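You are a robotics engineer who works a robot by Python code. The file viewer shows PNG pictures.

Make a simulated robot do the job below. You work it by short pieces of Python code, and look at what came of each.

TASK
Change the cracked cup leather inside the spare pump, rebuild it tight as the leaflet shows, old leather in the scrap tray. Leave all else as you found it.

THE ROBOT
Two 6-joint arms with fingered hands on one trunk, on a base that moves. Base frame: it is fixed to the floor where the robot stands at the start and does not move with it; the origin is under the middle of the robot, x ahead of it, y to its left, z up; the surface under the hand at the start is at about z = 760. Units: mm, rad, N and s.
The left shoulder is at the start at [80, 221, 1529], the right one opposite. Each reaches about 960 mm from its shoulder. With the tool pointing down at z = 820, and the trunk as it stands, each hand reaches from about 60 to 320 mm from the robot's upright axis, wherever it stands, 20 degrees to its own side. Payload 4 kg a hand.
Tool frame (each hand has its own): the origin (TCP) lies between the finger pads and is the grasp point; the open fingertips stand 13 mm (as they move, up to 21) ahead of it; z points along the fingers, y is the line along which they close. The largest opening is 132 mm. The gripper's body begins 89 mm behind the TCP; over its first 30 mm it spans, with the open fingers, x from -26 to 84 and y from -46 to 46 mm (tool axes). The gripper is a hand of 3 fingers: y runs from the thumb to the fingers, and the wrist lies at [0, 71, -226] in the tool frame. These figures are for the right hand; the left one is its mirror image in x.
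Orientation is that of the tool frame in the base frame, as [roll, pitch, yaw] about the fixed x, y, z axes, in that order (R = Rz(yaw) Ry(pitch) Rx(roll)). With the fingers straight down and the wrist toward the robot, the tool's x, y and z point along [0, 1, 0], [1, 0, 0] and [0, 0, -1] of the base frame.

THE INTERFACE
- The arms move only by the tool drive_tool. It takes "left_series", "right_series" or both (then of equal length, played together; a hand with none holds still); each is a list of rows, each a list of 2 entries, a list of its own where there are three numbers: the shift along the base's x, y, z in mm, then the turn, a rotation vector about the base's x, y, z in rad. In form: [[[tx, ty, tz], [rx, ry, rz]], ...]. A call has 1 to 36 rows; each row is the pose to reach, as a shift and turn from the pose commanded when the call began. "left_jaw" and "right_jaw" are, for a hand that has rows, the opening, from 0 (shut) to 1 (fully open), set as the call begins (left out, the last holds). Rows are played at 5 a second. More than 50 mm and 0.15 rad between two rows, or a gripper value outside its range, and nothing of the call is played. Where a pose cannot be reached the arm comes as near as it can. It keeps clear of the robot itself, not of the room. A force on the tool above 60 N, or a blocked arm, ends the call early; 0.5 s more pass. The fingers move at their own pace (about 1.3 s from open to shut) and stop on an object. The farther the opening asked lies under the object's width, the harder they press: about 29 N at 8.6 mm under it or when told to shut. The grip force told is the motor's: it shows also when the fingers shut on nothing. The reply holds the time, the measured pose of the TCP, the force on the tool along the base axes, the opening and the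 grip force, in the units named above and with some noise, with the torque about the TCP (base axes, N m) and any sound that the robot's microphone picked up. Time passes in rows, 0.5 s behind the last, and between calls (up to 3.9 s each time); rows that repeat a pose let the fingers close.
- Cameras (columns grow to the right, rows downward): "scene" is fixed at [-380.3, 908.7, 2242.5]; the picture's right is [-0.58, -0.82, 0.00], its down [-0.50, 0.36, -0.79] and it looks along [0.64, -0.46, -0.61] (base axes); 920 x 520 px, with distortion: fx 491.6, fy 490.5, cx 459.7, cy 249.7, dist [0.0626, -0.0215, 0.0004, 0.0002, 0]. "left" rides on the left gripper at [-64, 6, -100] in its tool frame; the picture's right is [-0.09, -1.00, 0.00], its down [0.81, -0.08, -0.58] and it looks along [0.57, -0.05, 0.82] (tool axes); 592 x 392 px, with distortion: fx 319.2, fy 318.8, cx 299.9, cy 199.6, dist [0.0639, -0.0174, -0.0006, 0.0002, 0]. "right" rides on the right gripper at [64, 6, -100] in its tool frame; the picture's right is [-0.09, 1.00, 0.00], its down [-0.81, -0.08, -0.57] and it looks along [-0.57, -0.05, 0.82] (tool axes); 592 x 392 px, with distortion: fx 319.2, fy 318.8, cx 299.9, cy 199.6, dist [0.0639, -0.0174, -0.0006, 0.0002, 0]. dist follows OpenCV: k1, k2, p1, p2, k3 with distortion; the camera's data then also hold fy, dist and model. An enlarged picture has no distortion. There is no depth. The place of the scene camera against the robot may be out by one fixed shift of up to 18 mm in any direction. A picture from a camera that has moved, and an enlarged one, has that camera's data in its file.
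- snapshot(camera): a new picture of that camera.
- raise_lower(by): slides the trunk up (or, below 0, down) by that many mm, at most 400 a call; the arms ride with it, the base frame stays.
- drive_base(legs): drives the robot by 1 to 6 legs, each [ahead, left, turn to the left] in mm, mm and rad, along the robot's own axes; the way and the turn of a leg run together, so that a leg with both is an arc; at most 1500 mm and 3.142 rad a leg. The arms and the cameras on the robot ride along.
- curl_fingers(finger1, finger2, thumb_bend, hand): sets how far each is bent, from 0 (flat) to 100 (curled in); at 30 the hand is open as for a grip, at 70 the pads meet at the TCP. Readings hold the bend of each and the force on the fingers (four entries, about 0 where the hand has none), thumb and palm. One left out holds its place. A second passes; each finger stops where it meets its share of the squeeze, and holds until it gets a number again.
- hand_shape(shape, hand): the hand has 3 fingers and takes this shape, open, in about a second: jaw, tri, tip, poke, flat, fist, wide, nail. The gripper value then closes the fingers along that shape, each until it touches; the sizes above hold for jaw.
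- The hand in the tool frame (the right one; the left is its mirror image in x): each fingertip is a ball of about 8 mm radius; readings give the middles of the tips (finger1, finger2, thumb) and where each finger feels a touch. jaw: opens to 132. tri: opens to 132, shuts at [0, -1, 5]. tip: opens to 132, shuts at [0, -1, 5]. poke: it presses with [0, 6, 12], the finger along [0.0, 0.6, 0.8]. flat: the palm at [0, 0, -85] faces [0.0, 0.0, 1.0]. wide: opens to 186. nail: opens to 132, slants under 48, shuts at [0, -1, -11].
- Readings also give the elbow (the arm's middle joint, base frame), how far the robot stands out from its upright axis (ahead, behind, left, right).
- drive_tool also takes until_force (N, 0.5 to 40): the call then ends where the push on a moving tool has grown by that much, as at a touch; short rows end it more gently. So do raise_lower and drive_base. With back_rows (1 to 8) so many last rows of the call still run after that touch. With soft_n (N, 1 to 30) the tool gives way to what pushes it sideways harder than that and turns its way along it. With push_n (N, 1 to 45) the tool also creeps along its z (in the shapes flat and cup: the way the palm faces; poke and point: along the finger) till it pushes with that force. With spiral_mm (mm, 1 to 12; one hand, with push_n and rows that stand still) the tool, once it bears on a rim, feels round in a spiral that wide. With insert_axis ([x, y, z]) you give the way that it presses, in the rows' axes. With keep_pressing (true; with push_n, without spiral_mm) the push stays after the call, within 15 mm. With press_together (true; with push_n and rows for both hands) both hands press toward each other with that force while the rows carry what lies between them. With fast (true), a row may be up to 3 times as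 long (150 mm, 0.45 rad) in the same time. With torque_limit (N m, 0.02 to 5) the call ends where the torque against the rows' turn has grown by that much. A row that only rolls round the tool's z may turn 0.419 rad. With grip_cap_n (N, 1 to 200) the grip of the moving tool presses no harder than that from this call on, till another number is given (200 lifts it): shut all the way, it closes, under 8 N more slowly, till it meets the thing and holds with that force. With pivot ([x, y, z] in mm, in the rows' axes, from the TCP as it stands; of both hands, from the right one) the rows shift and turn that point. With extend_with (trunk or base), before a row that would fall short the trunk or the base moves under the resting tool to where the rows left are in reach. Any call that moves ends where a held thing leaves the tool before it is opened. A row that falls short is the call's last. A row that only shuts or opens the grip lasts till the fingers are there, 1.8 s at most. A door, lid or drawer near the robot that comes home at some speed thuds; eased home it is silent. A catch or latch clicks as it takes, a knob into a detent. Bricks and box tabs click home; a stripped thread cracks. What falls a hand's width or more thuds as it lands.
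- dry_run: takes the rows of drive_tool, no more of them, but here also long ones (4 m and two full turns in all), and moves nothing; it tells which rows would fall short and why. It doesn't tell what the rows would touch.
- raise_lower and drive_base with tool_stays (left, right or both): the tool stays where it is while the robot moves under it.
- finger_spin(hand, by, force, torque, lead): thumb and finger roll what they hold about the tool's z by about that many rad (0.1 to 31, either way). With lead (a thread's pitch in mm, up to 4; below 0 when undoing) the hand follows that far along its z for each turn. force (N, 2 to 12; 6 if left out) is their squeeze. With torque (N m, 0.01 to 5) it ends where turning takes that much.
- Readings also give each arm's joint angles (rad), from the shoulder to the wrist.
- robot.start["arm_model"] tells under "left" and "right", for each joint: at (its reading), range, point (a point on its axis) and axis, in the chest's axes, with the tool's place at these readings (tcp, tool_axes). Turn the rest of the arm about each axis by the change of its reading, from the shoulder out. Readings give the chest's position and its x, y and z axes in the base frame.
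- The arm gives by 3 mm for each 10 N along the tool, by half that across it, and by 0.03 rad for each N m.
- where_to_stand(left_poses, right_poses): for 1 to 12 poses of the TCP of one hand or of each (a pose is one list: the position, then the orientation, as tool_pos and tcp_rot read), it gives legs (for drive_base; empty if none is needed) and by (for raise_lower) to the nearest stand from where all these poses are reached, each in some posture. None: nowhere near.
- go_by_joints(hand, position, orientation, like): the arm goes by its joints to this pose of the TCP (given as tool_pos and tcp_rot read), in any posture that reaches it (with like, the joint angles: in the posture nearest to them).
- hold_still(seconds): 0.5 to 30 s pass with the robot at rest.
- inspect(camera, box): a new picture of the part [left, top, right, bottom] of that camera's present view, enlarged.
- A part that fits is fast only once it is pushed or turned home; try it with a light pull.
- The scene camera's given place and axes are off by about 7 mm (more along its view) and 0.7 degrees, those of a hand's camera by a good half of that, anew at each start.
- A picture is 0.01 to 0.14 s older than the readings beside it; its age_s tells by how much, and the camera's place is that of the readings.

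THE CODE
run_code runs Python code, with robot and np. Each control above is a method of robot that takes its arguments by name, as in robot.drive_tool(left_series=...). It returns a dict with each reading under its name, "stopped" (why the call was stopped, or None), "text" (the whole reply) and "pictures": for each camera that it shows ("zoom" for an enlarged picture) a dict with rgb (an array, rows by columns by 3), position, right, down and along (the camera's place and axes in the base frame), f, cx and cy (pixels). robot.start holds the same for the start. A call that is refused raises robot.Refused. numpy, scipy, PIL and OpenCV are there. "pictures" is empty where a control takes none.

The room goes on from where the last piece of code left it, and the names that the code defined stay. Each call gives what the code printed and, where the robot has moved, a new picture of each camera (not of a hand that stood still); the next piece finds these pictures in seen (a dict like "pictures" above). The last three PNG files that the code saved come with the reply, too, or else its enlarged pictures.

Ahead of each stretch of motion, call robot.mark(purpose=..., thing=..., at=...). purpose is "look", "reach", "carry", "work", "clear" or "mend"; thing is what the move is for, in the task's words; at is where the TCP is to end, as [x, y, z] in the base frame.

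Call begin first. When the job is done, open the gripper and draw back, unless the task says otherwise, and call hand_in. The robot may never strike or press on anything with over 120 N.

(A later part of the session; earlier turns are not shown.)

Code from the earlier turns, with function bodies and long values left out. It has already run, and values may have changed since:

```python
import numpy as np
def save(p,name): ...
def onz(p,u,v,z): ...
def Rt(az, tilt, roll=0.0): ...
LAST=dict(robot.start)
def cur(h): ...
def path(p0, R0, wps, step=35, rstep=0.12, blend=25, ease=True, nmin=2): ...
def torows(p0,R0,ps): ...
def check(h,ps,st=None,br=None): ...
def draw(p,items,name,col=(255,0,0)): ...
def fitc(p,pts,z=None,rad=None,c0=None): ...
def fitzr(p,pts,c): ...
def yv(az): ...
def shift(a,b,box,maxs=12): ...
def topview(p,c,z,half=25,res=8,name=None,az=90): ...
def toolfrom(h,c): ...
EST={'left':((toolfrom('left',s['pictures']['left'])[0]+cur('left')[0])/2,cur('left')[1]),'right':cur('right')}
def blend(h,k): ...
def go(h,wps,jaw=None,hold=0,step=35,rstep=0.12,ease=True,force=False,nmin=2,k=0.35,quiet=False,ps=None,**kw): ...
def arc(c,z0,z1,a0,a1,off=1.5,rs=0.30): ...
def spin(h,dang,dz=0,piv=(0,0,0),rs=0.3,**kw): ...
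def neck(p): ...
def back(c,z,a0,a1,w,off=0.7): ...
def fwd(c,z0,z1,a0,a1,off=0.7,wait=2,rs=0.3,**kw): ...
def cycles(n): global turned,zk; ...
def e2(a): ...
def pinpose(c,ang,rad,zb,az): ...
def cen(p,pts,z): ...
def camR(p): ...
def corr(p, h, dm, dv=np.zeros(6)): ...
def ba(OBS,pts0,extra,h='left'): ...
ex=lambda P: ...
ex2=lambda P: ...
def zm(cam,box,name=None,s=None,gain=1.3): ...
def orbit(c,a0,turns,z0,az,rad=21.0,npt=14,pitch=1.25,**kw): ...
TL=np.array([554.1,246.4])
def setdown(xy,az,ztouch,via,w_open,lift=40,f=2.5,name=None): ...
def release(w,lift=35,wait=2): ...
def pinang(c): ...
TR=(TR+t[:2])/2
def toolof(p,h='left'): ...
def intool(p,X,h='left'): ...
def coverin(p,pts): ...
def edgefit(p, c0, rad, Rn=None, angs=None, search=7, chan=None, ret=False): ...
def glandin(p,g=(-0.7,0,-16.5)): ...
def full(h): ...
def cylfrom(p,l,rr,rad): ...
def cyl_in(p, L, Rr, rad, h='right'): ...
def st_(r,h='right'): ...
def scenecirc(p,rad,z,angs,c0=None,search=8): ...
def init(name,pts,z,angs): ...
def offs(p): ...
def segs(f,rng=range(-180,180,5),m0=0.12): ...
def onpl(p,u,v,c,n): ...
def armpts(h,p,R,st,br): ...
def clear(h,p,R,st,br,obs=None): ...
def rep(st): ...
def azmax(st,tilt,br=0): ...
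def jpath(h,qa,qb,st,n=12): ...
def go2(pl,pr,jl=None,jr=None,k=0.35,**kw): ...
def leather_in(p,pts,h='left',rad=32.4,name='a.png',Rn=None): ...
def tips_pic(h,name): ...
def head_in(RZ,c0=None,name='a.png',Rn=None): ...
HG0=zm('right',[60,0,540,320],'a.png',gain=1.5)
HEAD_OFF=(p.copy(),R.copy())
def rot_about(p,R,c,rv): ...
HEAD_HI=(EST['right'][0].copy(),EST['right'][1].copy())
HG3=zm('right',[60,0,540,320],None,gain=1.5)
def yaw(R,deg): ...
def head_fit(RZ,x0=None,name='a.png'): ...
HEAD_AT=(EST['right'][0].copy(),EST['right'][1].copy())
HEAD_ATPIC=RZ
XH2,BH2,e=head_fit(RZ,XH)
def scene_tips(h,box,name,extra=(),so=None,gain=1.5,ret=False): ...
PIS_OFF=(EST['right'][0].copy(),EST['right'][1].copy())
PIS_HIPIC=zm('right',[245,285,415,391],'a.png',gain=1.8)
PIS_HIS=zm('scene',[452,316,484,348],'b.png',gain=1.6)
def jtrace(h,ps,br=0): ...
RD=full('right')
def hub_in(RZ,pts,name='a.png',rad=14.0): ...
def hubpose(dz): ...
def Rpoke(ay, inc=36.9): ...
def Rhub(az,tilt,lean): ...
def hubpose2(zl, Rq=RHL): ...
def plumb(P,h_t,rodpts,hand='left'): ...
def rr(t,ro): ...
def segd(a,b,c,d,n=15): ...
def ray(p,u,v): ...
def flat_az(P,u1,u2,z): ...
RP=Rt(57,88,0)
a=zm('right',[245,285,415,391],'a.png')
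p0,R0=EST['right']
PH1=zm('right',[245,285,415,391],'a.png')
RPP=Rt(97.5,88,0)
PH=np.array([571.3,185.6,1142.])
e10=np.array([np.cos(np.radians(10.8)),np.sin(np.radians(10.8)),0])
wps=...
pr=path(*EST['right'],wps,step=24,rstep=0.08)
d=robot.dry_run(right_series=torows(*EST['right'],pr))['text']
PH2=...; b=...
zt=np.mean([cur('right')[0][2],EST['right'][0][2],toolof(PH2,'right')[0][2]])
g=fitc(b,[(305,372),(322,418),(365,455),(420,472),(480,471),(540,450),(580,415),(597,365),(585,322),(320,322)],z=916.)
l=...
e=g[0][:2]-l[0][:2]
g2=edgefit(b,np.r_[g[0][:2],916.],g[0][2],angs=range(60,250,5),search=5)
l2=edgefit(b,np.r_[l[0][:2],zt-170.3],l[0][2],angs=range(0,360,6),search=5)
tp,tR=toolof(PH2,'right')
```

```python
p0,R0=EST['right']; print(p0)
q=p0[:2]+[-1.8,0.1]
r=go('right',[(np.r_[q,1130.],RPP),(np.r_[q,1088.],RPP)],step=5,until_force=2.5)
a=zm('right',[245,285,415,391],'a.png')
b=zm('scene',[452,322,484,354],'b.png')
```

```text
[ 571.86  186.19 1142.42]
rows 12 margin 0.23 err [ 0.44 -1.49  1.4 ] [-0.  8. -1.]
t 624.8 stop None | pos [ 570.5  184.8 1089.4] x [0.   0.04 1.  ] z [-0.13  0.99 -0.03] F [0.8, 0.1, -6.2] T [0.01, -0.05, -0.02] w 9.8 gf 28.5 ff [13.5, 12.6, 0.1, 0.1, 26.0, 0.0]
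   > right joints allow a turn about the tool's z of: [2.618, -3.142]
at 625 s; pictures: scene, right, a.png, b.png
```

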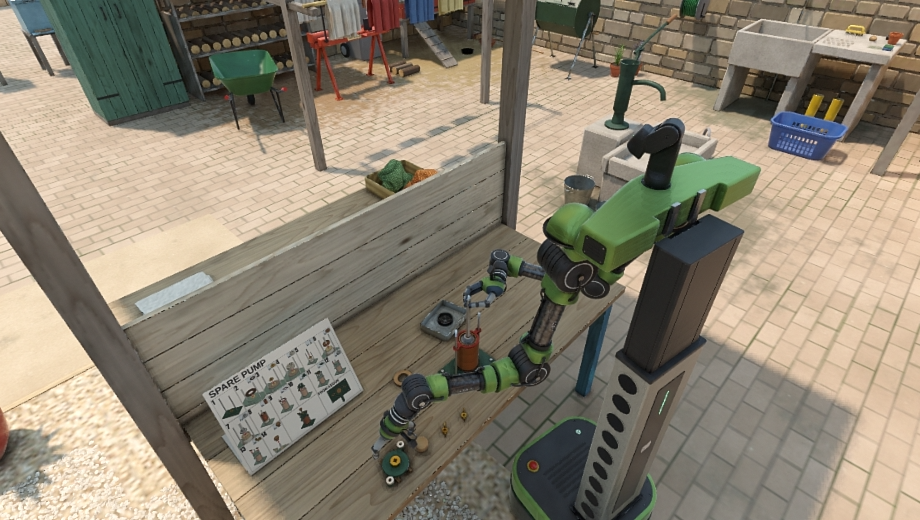

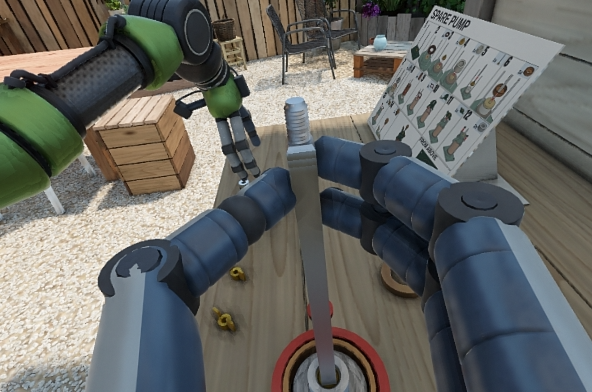

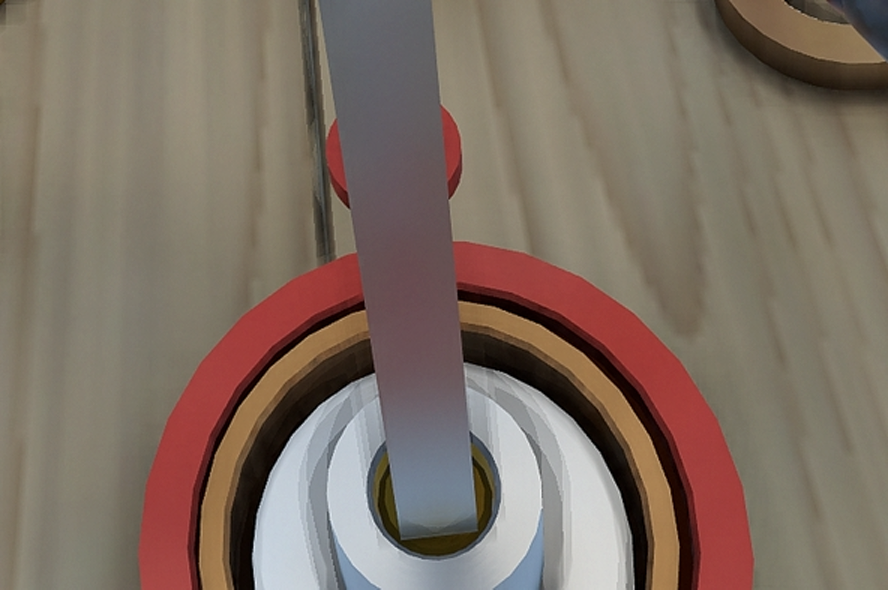

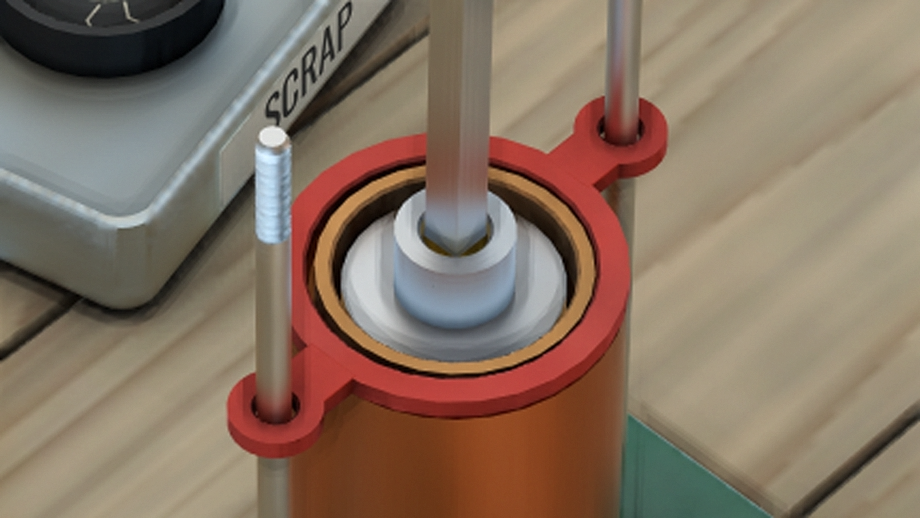

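```python
p0,R0=EST['right']; print(p0)
q2=np.array([569.0,185.6])
r=go('right',[(np.r_[q2,1030.],RPP)],step=12)
r=go('right',[(np.r_[q2,1012.],RPP)],step=3,until_force=5)
a=zm('right',[200,150,430,391],'a.png')
b=zm('scene',[440,290,500,360],'b.png')
```

```text
[ 570.21  185.77 1088.49]
rows 6 margin 0.23 err [-0.8  1.1 -0.5] [-1. -2. -1.]
t 626.8 stop None | pos [ 568.2  186.7 1029.5] x [-0.01  0.04  1.  ] z [-0.13  0.99 -0.04] F [0.3, 0.0, -5.8] T [-0.01, -0.03, -0.02] w 9.8 gf 28.9 ff [13.5, 12.6, 0.0, 0.0, 26.1, 0.0]
   > right joints allow a turn about the tool's z of: [2.793, -2.967]
rows 7 margin 0.24 err [ 0.7 -0.9  4.7] [-1. -2. -1.]
t 629.2 stop stopped in row 7 (right hand): the force on the tool changed by as much as was asked; the commanded pose now lies on the row's line, as far along as the tool got | pos [ 569.7  184.7 1016.7] x [-0.01  0.04  1.  ] z [-0.13  0.99 -0.04] F [-0.1, 0.6, -2.3] T [-0.02, -0.01, -0.05] w 9.8 gf 28.9 ff [13.8, 12.4, 0.1, 0.0, 25.9, 0.1]
   > right joints allow a turn about the tool's z of: [2.793, -2.793]
   > stopped in row 7 (right hand): the force on the tool changed by as much as was asked; the commanded pose now lies on the row's line, as far along as the tool got
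at 629 s; pictures: scene, right, a.png, b.png
```

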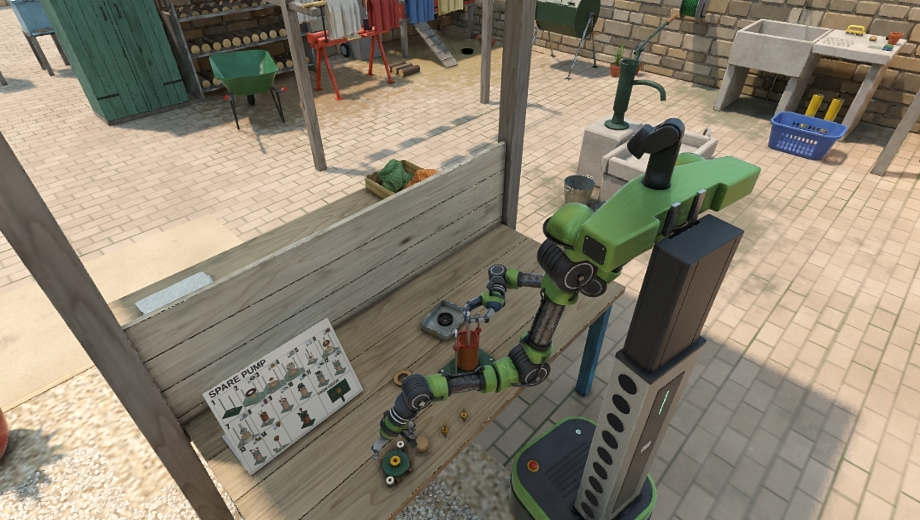

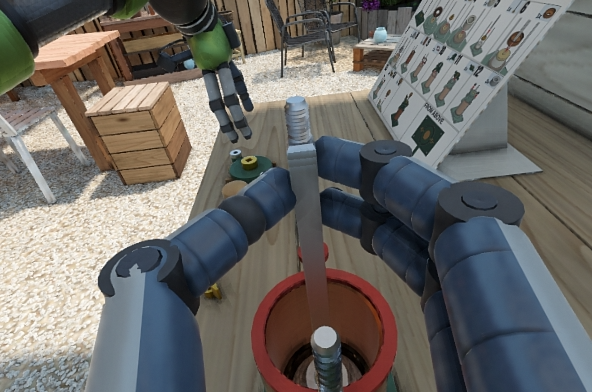

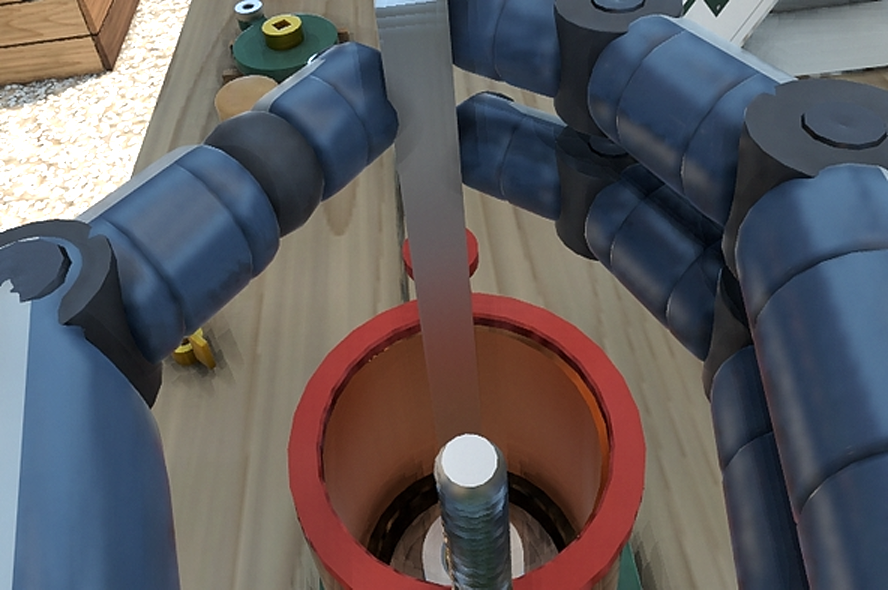

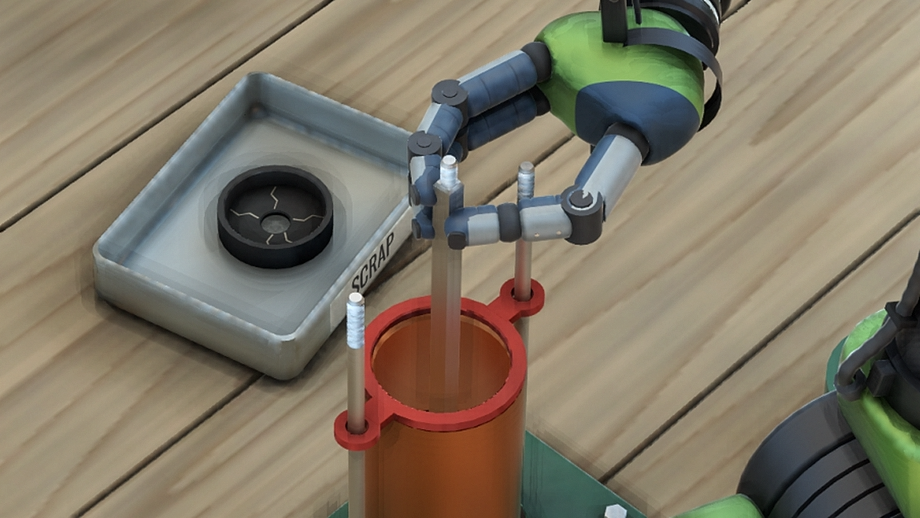

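```python
save(HEAD_ATPIC,'a.png'); save(RD,'b.png'); save(HG0,'c.png')
for n in ('HEAD_ATPIC','RD','RC','HG0','HG1','HG3','RZ'):
    P=globals()[n]; tp,tR=toolof(P,'right'); print(n,np.round(tp,1),np.round(tR[:,2],3),P['rgb'].shape,P['f'],P['cx'],P['cy'])
print(XH2,BH2)
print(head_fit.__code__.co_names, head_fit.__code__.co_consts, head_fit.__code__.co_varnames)
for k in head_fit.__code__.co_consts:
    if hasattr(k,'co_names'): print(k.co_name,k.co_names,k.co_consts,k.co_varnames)
```

```text
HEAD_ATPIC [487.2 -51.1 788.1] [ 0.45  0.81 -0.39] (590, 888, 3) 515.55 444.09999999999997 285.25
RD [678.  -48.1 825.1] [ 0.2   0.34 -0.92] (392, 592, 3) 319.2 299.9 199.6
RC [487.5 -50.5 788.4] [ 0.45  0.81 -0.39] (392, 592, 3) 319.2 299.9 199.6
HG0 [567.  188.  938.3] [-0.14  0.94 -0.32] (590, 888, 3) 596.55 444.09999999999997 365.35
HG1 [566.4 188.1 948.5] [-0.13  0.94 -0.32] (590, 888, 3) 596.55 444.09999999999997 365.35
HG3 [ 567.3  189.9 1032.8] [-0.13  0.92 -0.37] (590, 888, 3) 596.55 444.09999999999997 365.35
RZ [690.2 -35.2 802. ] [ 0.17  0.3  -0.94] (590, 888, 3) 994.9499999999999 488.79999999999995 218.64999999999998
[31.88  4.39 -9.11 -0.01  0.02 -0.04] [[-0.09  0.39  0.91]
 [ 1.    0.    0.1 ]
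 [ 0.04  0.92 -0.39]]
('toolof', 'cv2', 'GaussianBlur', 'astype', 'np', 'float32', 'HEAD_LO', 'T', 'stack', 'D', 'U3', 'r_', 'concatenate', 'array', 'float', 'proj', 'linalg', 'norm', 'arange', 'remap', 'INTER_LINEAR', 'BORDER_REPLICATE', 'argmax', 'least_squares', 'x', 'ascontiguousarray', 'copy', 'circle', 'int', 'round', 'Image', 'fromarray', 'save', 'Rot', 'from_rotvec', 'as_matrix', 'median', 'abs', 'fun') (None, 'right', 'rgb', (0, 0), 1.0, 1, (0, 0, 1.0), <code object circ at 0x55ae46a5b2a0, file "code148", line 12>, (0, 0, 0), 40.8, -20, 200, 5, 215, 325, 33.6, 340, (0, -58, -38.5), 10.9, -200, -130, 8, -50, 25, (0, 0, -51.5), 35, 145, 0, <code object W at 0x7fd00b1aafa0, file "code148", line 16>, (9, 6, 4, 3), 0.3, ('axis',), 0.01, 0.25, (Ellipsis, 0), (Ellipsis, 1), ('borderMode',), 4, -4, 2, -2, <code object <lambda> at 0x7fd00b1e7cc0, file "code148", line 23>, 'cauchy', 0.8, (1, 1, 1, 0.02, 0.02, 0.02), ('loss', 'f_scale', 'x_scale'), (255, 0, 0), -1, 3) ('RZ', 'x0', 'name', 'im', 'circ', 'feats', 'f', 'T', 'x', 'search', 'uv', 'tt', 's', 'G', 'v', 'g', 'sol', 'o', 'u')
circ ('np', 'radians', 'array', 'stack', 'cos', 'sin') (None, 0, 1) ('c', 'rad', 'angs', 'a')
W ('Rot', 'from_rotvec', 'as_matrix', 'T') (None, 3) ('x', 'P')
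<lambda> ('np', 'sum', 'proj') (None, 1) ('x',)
at 629 s; pictures: a.png, b.png, c.png
```

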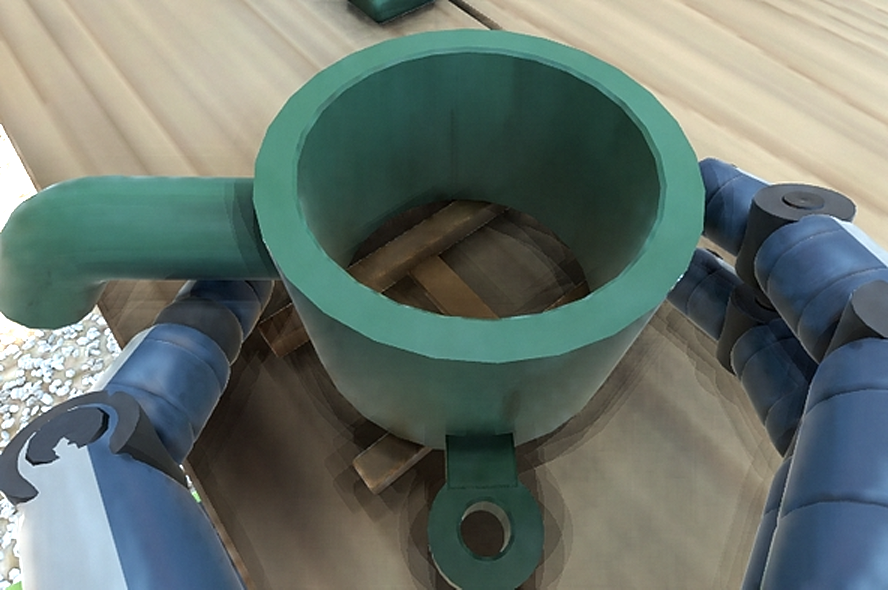

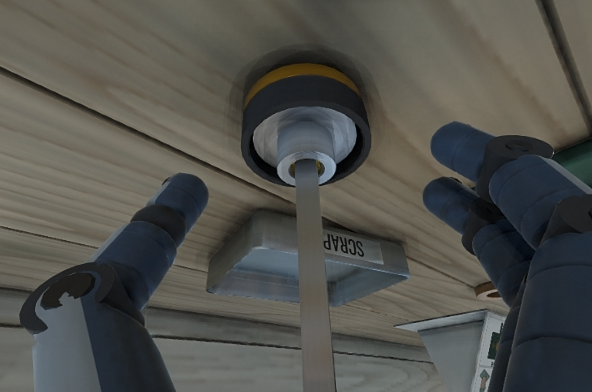

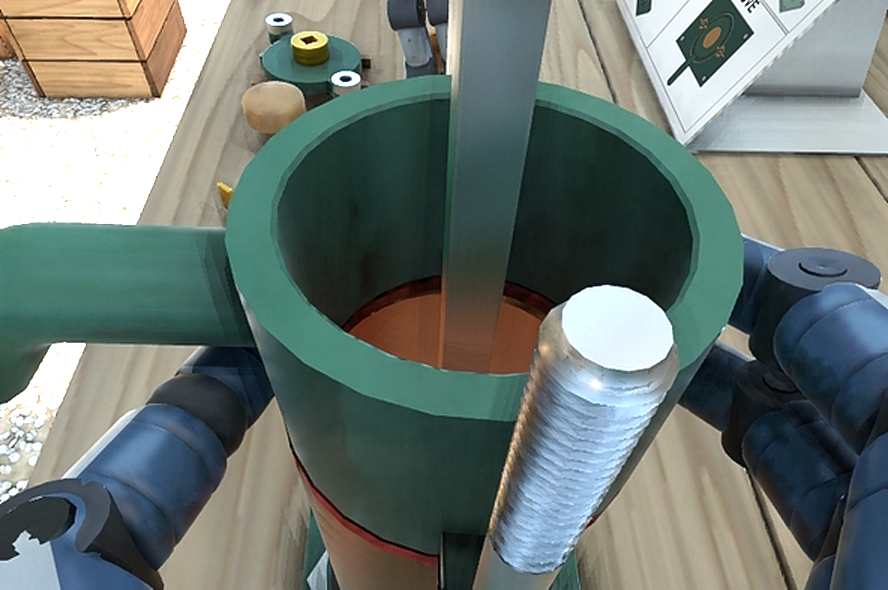

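```python
p0,R0=EST['right']
d97=np.array([np.cos(np.radians(97.5)),np.sin(np.radians(97.5)),0])
azH=np.degrees(np.arctan2(HEAD_AT[1][1,2],HEAD_AT[1][0,2])); print(azH, np.round(Rt(98.3,72,-8),2), np.round(HEAD_OFF[1],2))
RHG=Rt(azH,72,-8); dH=np.array([np.cos(np.radians(azH)),np.sin(np.radians(azH)),0])
HPRE=HEAD_AT[0]-78*dH+[0,0,14]
wps=[(p0-40*d97+[0,0,14],RPP),(p0-110*d97+[0,0,20],Rt(94,86,0)),(np.array([490,-85,930.]),Rt(70,77,-5)),(HPRE+[-3,-6,45],RHG),(HPRE,RHG)]
pr=path(p0,R0,wps,step=32,rstep=0.1)
print(len(pr),np.round(check('right',pr),2))
d=robot.dry_run(right_series=torows(*EST['right'],pr))['text']; print(d)
if 'every row' in d:
    robot.mark(purpose='clear', thing='piston', at=list(p0-110*d97+[0,0,20]))
    r=go('right',None,ps=[(p0+[0,0,-0.7],R0)]*3+list(pr[:4]),jaw=48/132)
    PR_=zm('right',[200,60,430,330],'b.png')
    robot.mark(purpose='reach', thing='head', at=list(HEAD_AT[0]))
    r=go('right',None,ps=list(pr[4:]),jaw=100/132)
    a=zm('right',[0,0,592,392],'a.png')
    c=zm('scene',[440,290,500,360],'c.png')
```

```text
60.71624423745541 [[-0.18  0.97 -0.14]
 [ 0.28  0.19  0.94]
 [ 0.94  0.13 -0.31]] [[-0.18  0.97 -0.14]
 [ 0.28  0.18  0.94]
 [ 0.94  0.13 -0.31]]
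16 [0.21 0.16 0.12 0.09 0.11 0.13 0.15 0.17 0.18 0.19 0.2  0.23 0.27 0.3  0.35 0.38]
every row is in reach
right fingertips at the last pose, as now bent (base frame): [[455.0, -116.0, 811.0], [455.0, -124.0, 788.0], [436.0, -112.0, 797.0]]
rows 7 margin 0.09 err [-1.51 -0.47 -0.1 ] [ 5. -0.  4.]
t 632.2 stop None | pos [ 582.4   76.3 1036.5] x [-0.01  0.06  1.  ] z [-0.07  0.99 -0.06] F [0.3, -0.2, -0.1] T [0.02, 0.04, 0.0] w 48.1 gf 0.0 ff [0.0, 0.1, 0.0, 0.1, 0.0, 0.0]
   > right joints allow a turn about the tool's z of: [2.793, -2.967]
rows 12 margin 0.11 err [ 0.84  0.87 -0.88] [ 3. -0.  6.]
t 635.9 stop None | pos [ 449.1 -119.6  798.5] x [0.03 0.33 0.94] z [ 0.46  0.83 -0.31] F [-0.1, -0.2, 0.5] T [0.0, 0.02, -0.02] w 99.9 gf 0.1 ff [0.0, 0.1, 0.1, 0.0, 0.0, 0.0]
   > right joints allow a turn about the tool's z of: [2.269, -1.92]
at 636 s; pictures: scene, right, b.png, a.png, c.png
```

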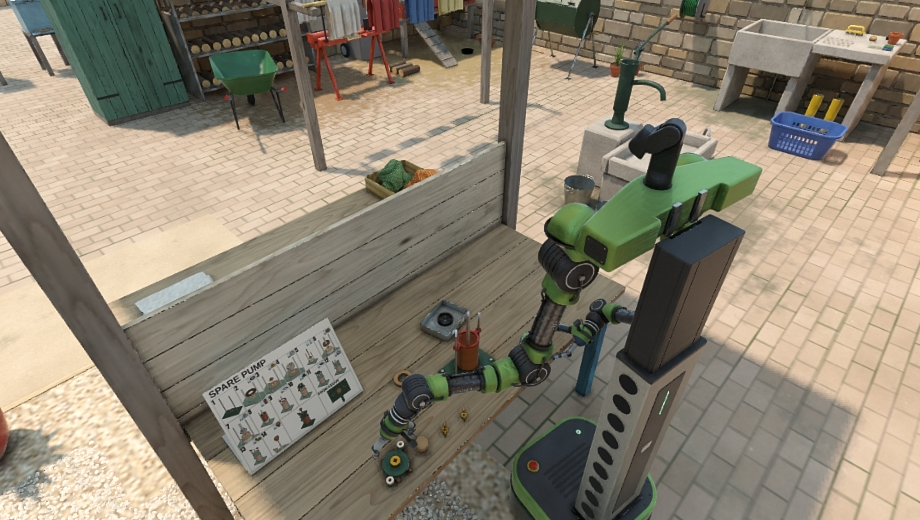

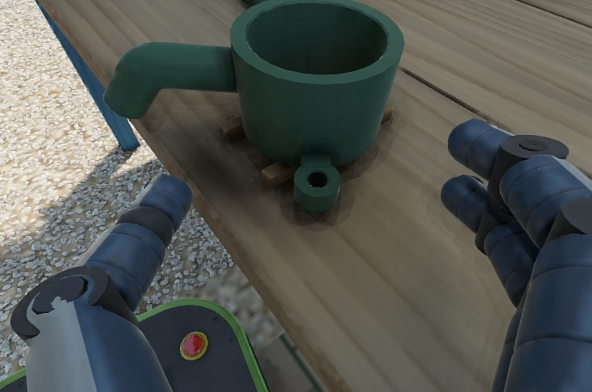

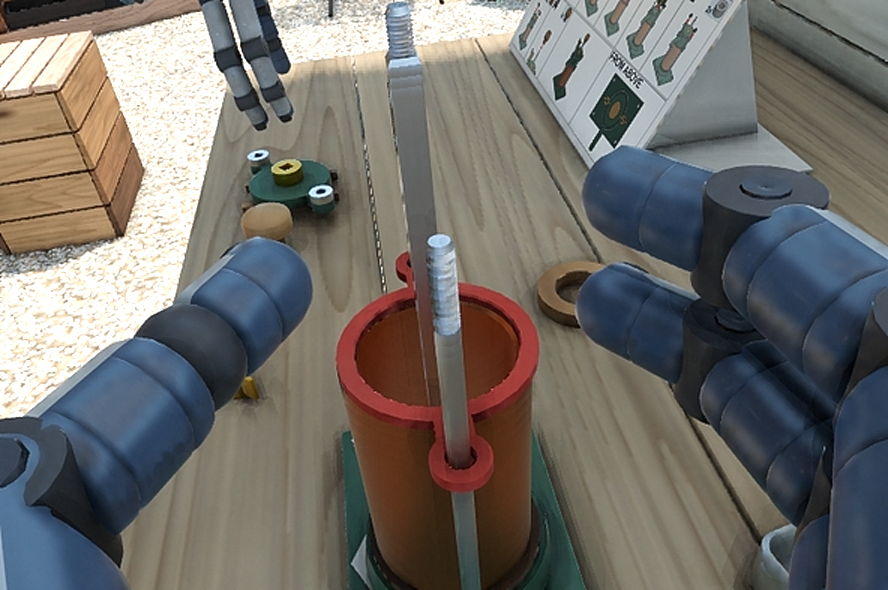

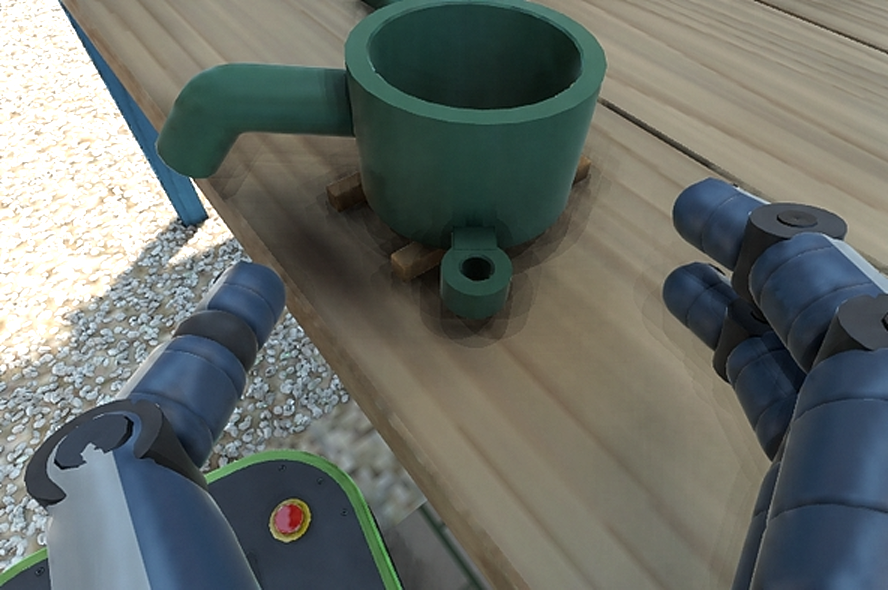

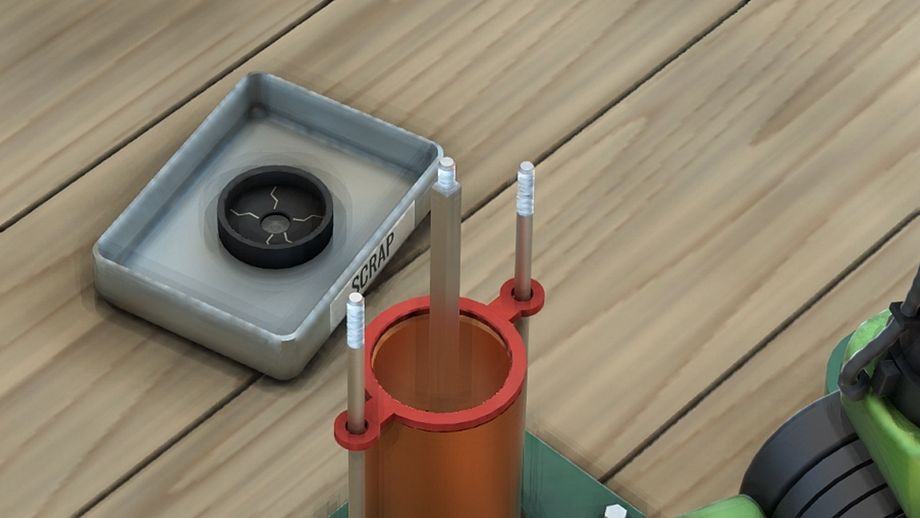

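```python
def head_meas(P,pts,ear,z0):
    f=fitc(P,pts,rad=40.8,c0=z0); c0=f[0]
    tp,tR=toolof(P,'right')
    out=dict(top=np.round(c0,1),err=f[1],tool=np.round(tR.T@(c0-tp),1))
    if ear is not None:
        E=np.array(onz(P,*ear,c0[2]-38.5)); v=c0-E; out['ear az']=round(float(np.degrees(np.arctan2(v[1],v[0]))),1); out['ear r']=round(float(np.hypot(*v[:2])),1)
    out['hand az']=round(float(np.degrees(np.arctan2(tR[1,2],tR[0,2]))),1)
    return out
m1=head_meas(a,[(345,48),(358,85),(400,112),(470,124),(540,116),(590,92),(606,60),(596,28),(352,22)],(477,268),816); print(m1)
m0=head_meas(HG0,[(226,232),(247,305),(330,381),(440,416),(742,255),(722,185),(640,112),(560,85),(430,75),(320,108),(255,165)],None,967); print(m0)
m2=head_meas(HEAD_ATPIC,[(254,185),(275,260),(345,325),(430,357),(510,362),(610,335),(680,280),(706,205),(680,125),(600,60),(480,29),(370,50),(290,105)],(486,528),816); print(m2)
```

```text
{'top': array([486.8, -52.8, 822.5]), 'err': np.float64(2.01), 'tool': array([43.8,  7.1, 64.7]), 'ear az': 63.9, 'ear r': 56.3, 'hand az': 61.1}
{'top': array([567.8, 190.2, 971.9]), 'err': np.float64(1.46), 'tool': array([32. ,  5.7, -8.7]), 'hand az': 98.3}
{'top': array([489.6, -49.6, 820.3]), 'err': np.float64(0.77), 'tool': array([ 30.2,   4.9, -10.2]), 'ear az': 63.1, 'ear r': 57.6, 'hand az': 60.9}
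at 636 s; pictures: none, as the robot has not moved
```

```python
HG=np.array([487.3,-50.9,785.8])
robot.mark(purpose='reach', thing='head', at=list(HG))
r=go('right',[(HG-42*dH+[0,0,-0.5],RHG),(HG,RHG)],step=14,jaw=96/132)
box=[110,10,500,330]
a=zm('right',[90,0,500,330],'a.png')
print(HG0['f'],HG0['cx'],HG0['cy'],HG0['along'],a['f'])
```

```text
rows 7 margin 0.42 err [ 0.7 -1.   0.7] [4. 1. 4.]
t 637.6 stop None | pos [488.  -51.9 786.5] x [0.03 0.33 0.94] z [ 0.46  0.83 -0.31] F [-0.3, -0.4, -0.7] T [-0.03, -0.05, 0.03] w 97.2 gf 0.1 ff [0.0, 0.0, 0.0, 0.1, 0.7, 0.1]
   > right joints allow a turn about the tool's z of: [1.92, -3.84]
596.55 444.09999999999997 365.35 [-0.06  0.6  -0.8 ] 578.7
at 638 s; pictures: scene, right, a.png
```

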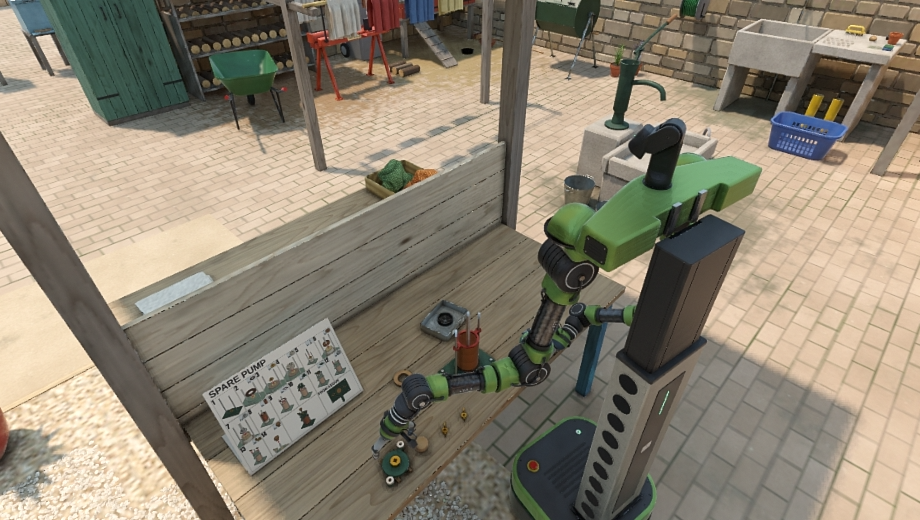

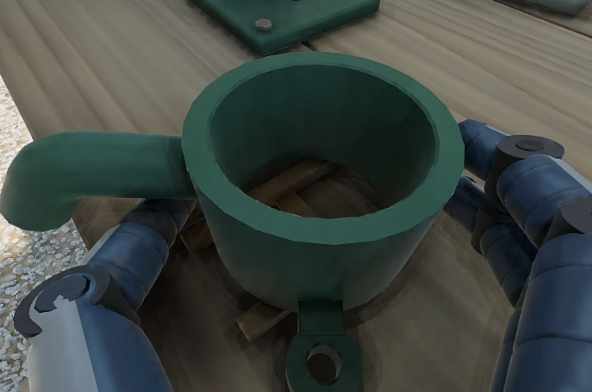

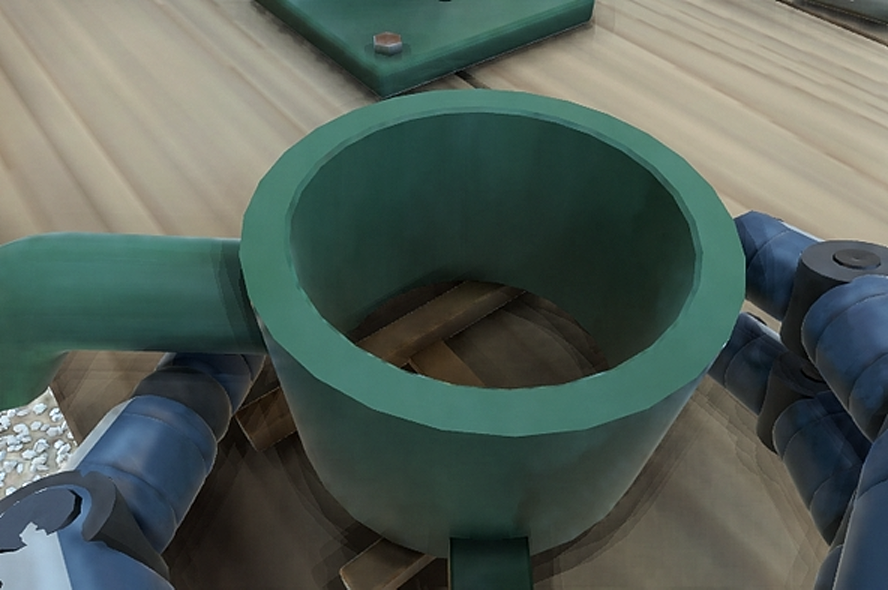

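```python
m3=head_meas(a,[(240,243),(262,322),(335,393),(430,430),(520,437),(620,415),(705,360),(746,275),(725,195),(660,130),(570,97),(470,90),(350,118),(275,175)],None,816); print(m3)
print([l for l in LAST['text'].split('\n') if 'touch' in l or 'feel' in l])
print({k:v for k,v in LAST.items() if 'touch' in k})
```

```text
{'top': array([490.2, -51.5, 818.6]), 'err': np.float64(2.22), 'tool': array([ 29.5,   5.8, -10.6]), 'hand az': 61.1}
['right_touch: [-, -, [7.6, -56.9, -5.9]]']
{'left_touch': [[-10.2, 30.4, 6.0], [9.8, 31.6, 3.3], [-0.4, -31.4, 4.0]], 'right_touch': [None, None, [7.6, -56.9, -5.9]]}
at 638 s; pictures: none, as the robot has not moved
```

```python
p0,R0=EST['right']
t=p0+R0@np.array([-2.3,0,-1.5]); print(t)
r=go('right',[(t,RHG)],jaw=96/132,nmin=1,quiet=True)
r=go('right',None,ps=[(EST['right'][0],RHG)]*4,jaw=68/132,grip_cap_n=9)
st_(r); print(LAST['right_touch'])
r=go('right',None,ps=[(EST['right'][0],RHG)]*3,jaw=60/132,grip_cap_n=22)
st_(r); print(LAST['right_touch'])
HN0=zm('right',[100,10,520,391],'a.png')
```

```text
[486.78 -53.26 784.34]
rows 4 margin 0.66 err [ 0.52  1.06 -0.36] [ 3.  0. -6.]
t 639.7 stop None | pos [487.7 -51.9 783.9] x [0.03 0.33 0.94] z [ 0.47  0.83 -0.31] F [-1.1, 2.2, -0.1] T [-0.01, 0.08, -0.05] w 78.0 gf 9.0 ff [3.8, 3.2, 0.1, 0.0, 9.3, 0.0]
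   > right joints allow a turn about the tool's z of: [1.92, -3.84]
   tips [[12.1, 47.2, 5.8], [-12.1, 45.5, 6.1], [0.4, -47.1, 4.4]] mean [-0.78, 0.95, -0.06]
[[12.1, 41.8, 3.6], [-12.0, 40.2, 6.3], [-0.8, -41.0, 2.9]]
rows 3 margin 0.66 err [ 0.74  0.49 -0.53] [ 0.  1. -2.]
t 640.5 stop None | pos [488.1 -52.1 783.6] x [0.03 0.34 0.94] z [ 0.47  0.83 -0.31] F [0.2, 2.4, 0.9] T [0.06, 0.12, -0.03] w 74.7 gf 22.2 ff [11.0, 10.6, 0.0, 0.1, 22.2, 0.1]
   > right joints allow a turn about the tool's z of: [1.92, -3.84]
   tips [[12.1, 47.2, 5.8], [-12.0, 46.7, 4.6], [0.4, -45.4, 4.0]] mean [-0.65, 3.07, 1.02]
[[12.0, 41.4, 4.1], [-11.0, 40.3, 5.7], [-1.1, -41.1, 2.3]]
at 640 s; pictures: scene, right, a.png
```

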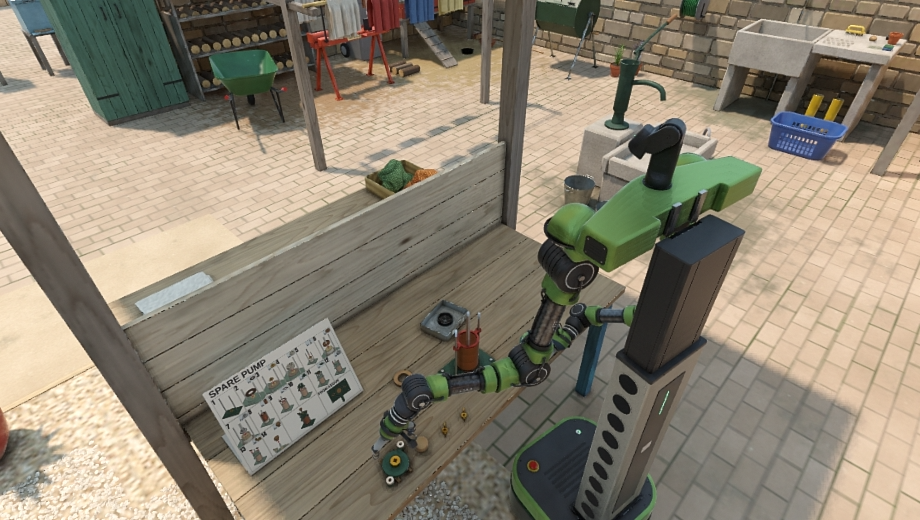

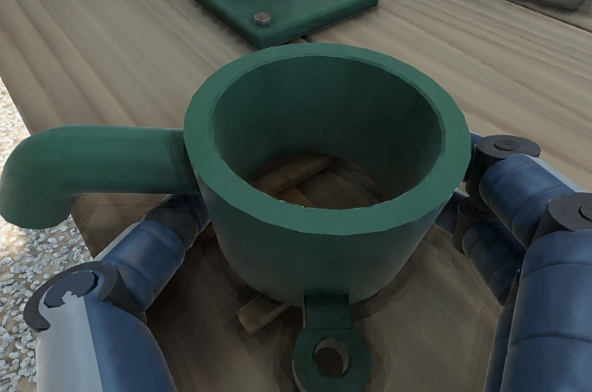

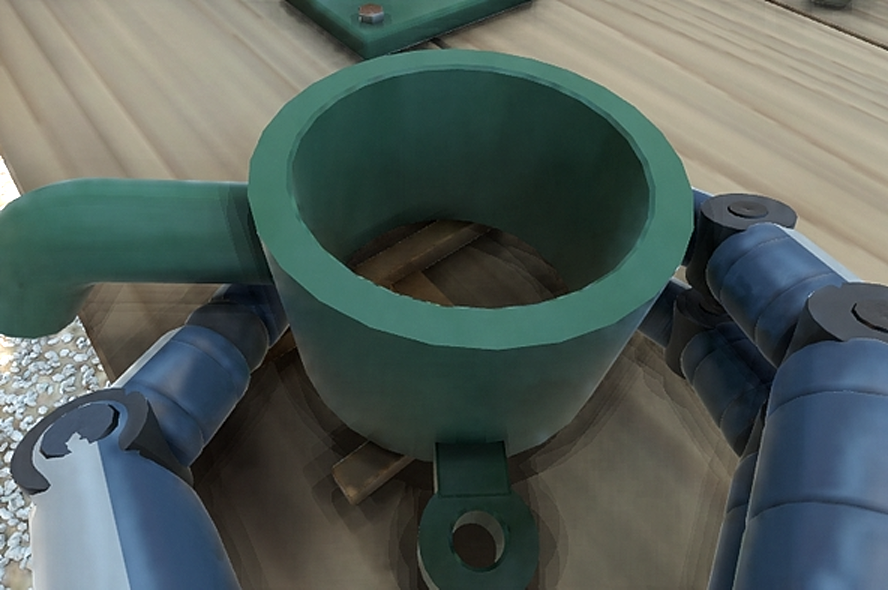

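```python
HGN=(EST['right'][0].copy(),RHG)
robot.mark(purpose='carry', thing='head', at=list(HEAD_OFF[0]))
r=go('right',[(HGN[0]+[0,0,28],RHG)],step=8,hold=2)
st_(r)
HN1=zm('right',[100,10,520,391],'c.png')
f0=head_fit(HN0,np.array([32.5,6.3,-8.5,0,0.04,0]),'a.png'); print(f0)
f1=head_fit(HN1,np.array([32.5,6.3,-8.5,0,0.02,0]),'b.png'); print(f1)
```

```text
rows 7 margin 0.64 err [-0.22 -0.48  0.65] [-6. -5. -1.]
t 641.9 stop None | pos [487.4 -52.9 812.6] x [0.02 0.34 0.94] z [ 0.47  0.83 -0.31] F [0.4, 1.2, -9.1] T [-0.07, -0.19, 0.01] w 74.9 gf 22.3 ff [10.4, 10.7, 0.0, 0.0, 21.5, 0.0]
   > right joints allow a turn about the tool's z of: [1.92, -3.84]
   tips [[12.1, 47.2, 5.8], [-12.0, 46.7, 4.6], [0.4, -45.4, 4.0]] mean [-0.22, 0.07, -8.03]
(array([ 33.45,   6.18, -10.12,  -0.03,   0.02,  -0.02]), array([[-0.1 ,  0.39,  0.92],
       [ 0.99,  0.02,  0.1 ],
       [ 0.02,  0.92, -0.39]]), np.float64(1.17))
(array([ 31.08,   5.49, -10.23,   0.01,  -0.03,  -0.03]), array([[-0.1 ,  0.34,  0.94],
       [ 0.99, -0.02,  0.11],
       [ 0.05,  0.94, -0.34]]), np.float64(0.6))
at 642 s; pictures: scene, right, c.png, a.png, b.png
```

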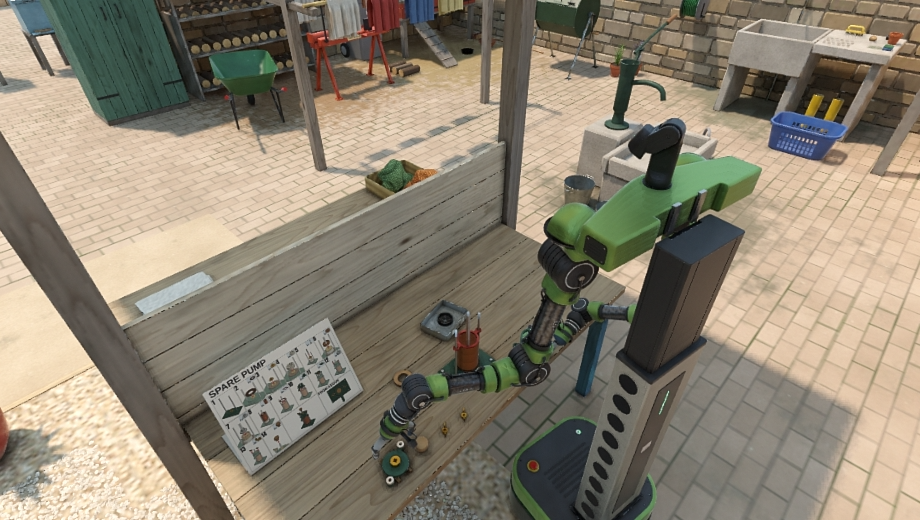

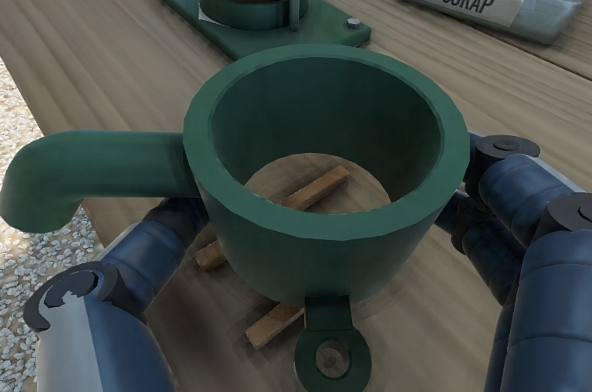

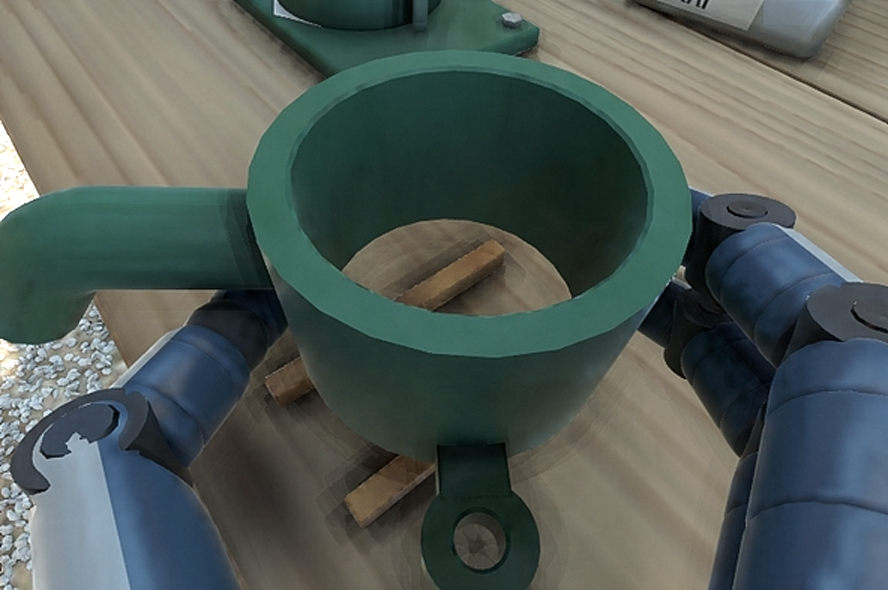

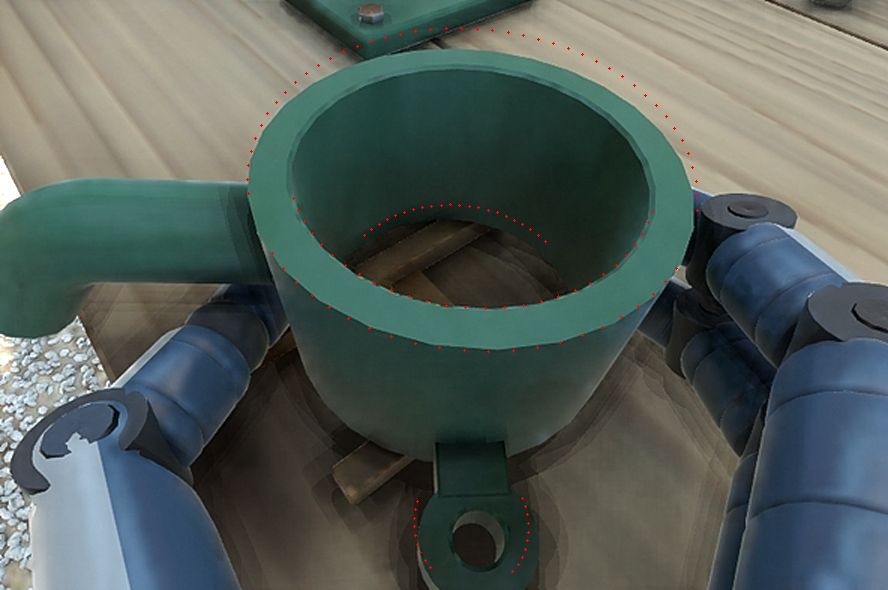

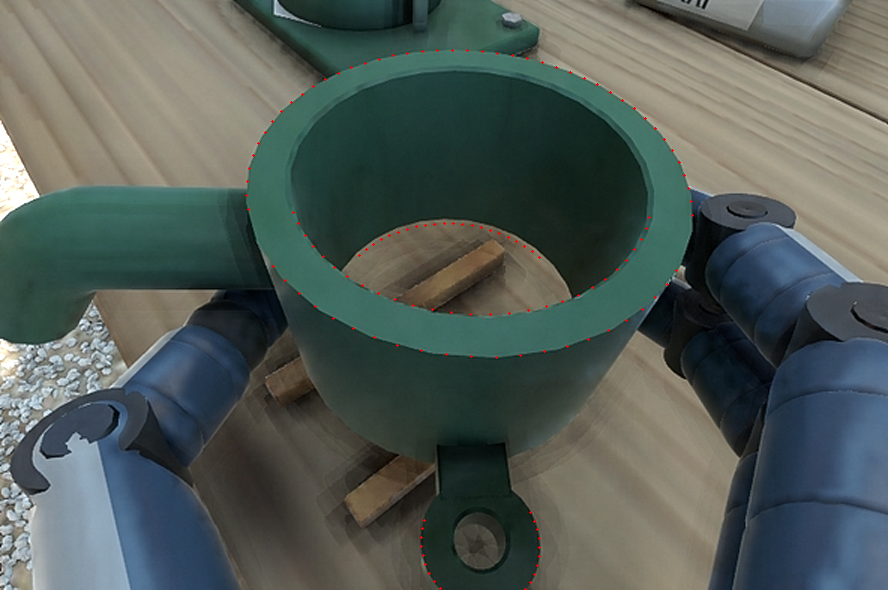

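```python
f0=head_fit(HN0,f1[0]+[0.5,0.3,0.8,0,-0.015,0],'a.png'); print(np.round(f0[0],3),f0[2]); 
f3=head_fit(HG3,np.array([30.5,5.0,-10.8,0,0.0,-0.03]),'b.png'); print(np.round(f3[0],3),f3[2])
fg=head_fit(HG0,np.array([31.5,5.5,-8.8,0,-0.05,-0.03]),'c.png'); print(np.round(fg[0],3),fg[2])
def hw(f,R):
    B=R@f[1]; up=B[:,2]; e=B[:,1]
    return 'up',np.round(up,3),'ear az',round(float(np.degrees(np.arctan2(e[1],e[0]))),1)
print(hw(f0,toolof(HN0,'right')[1])); print(hw(f1,toolof(HN1,'right')[1])); print(hw(f3,toolof(HG3,'right')[1]), hw(f3,HEAD_HI[1])); print(hw(fg,toolof(HG0,'right')[1]))
```

```text
[31.79  5.89 -9.86  0.01 -0.05 -0.02] 0.63
[30.28  4.16 -9.52  0.01  0.02 -0.04] 0.8
[31.74  4.77 -7.47  0.04 -0.04 -0.03] 0.77
('up', array([-0.01, -0.  ,  1.  ]), 'ear az', 64.1)
('up', array([-0.04, -0.01,  1.  ]), 'ear az', 64.5)
('up', array([-0.03, -0.02,  1.  ]), 'ear az', 101.8) ('up', array([-0.03, -0.02,  1.  ]), 'ear az', 102.0)
('up', array([-0.01, -0.01,  1.  ]), 'ear az', 103.0)
at 642 s; pictures: a.png, b.png, c.png
```

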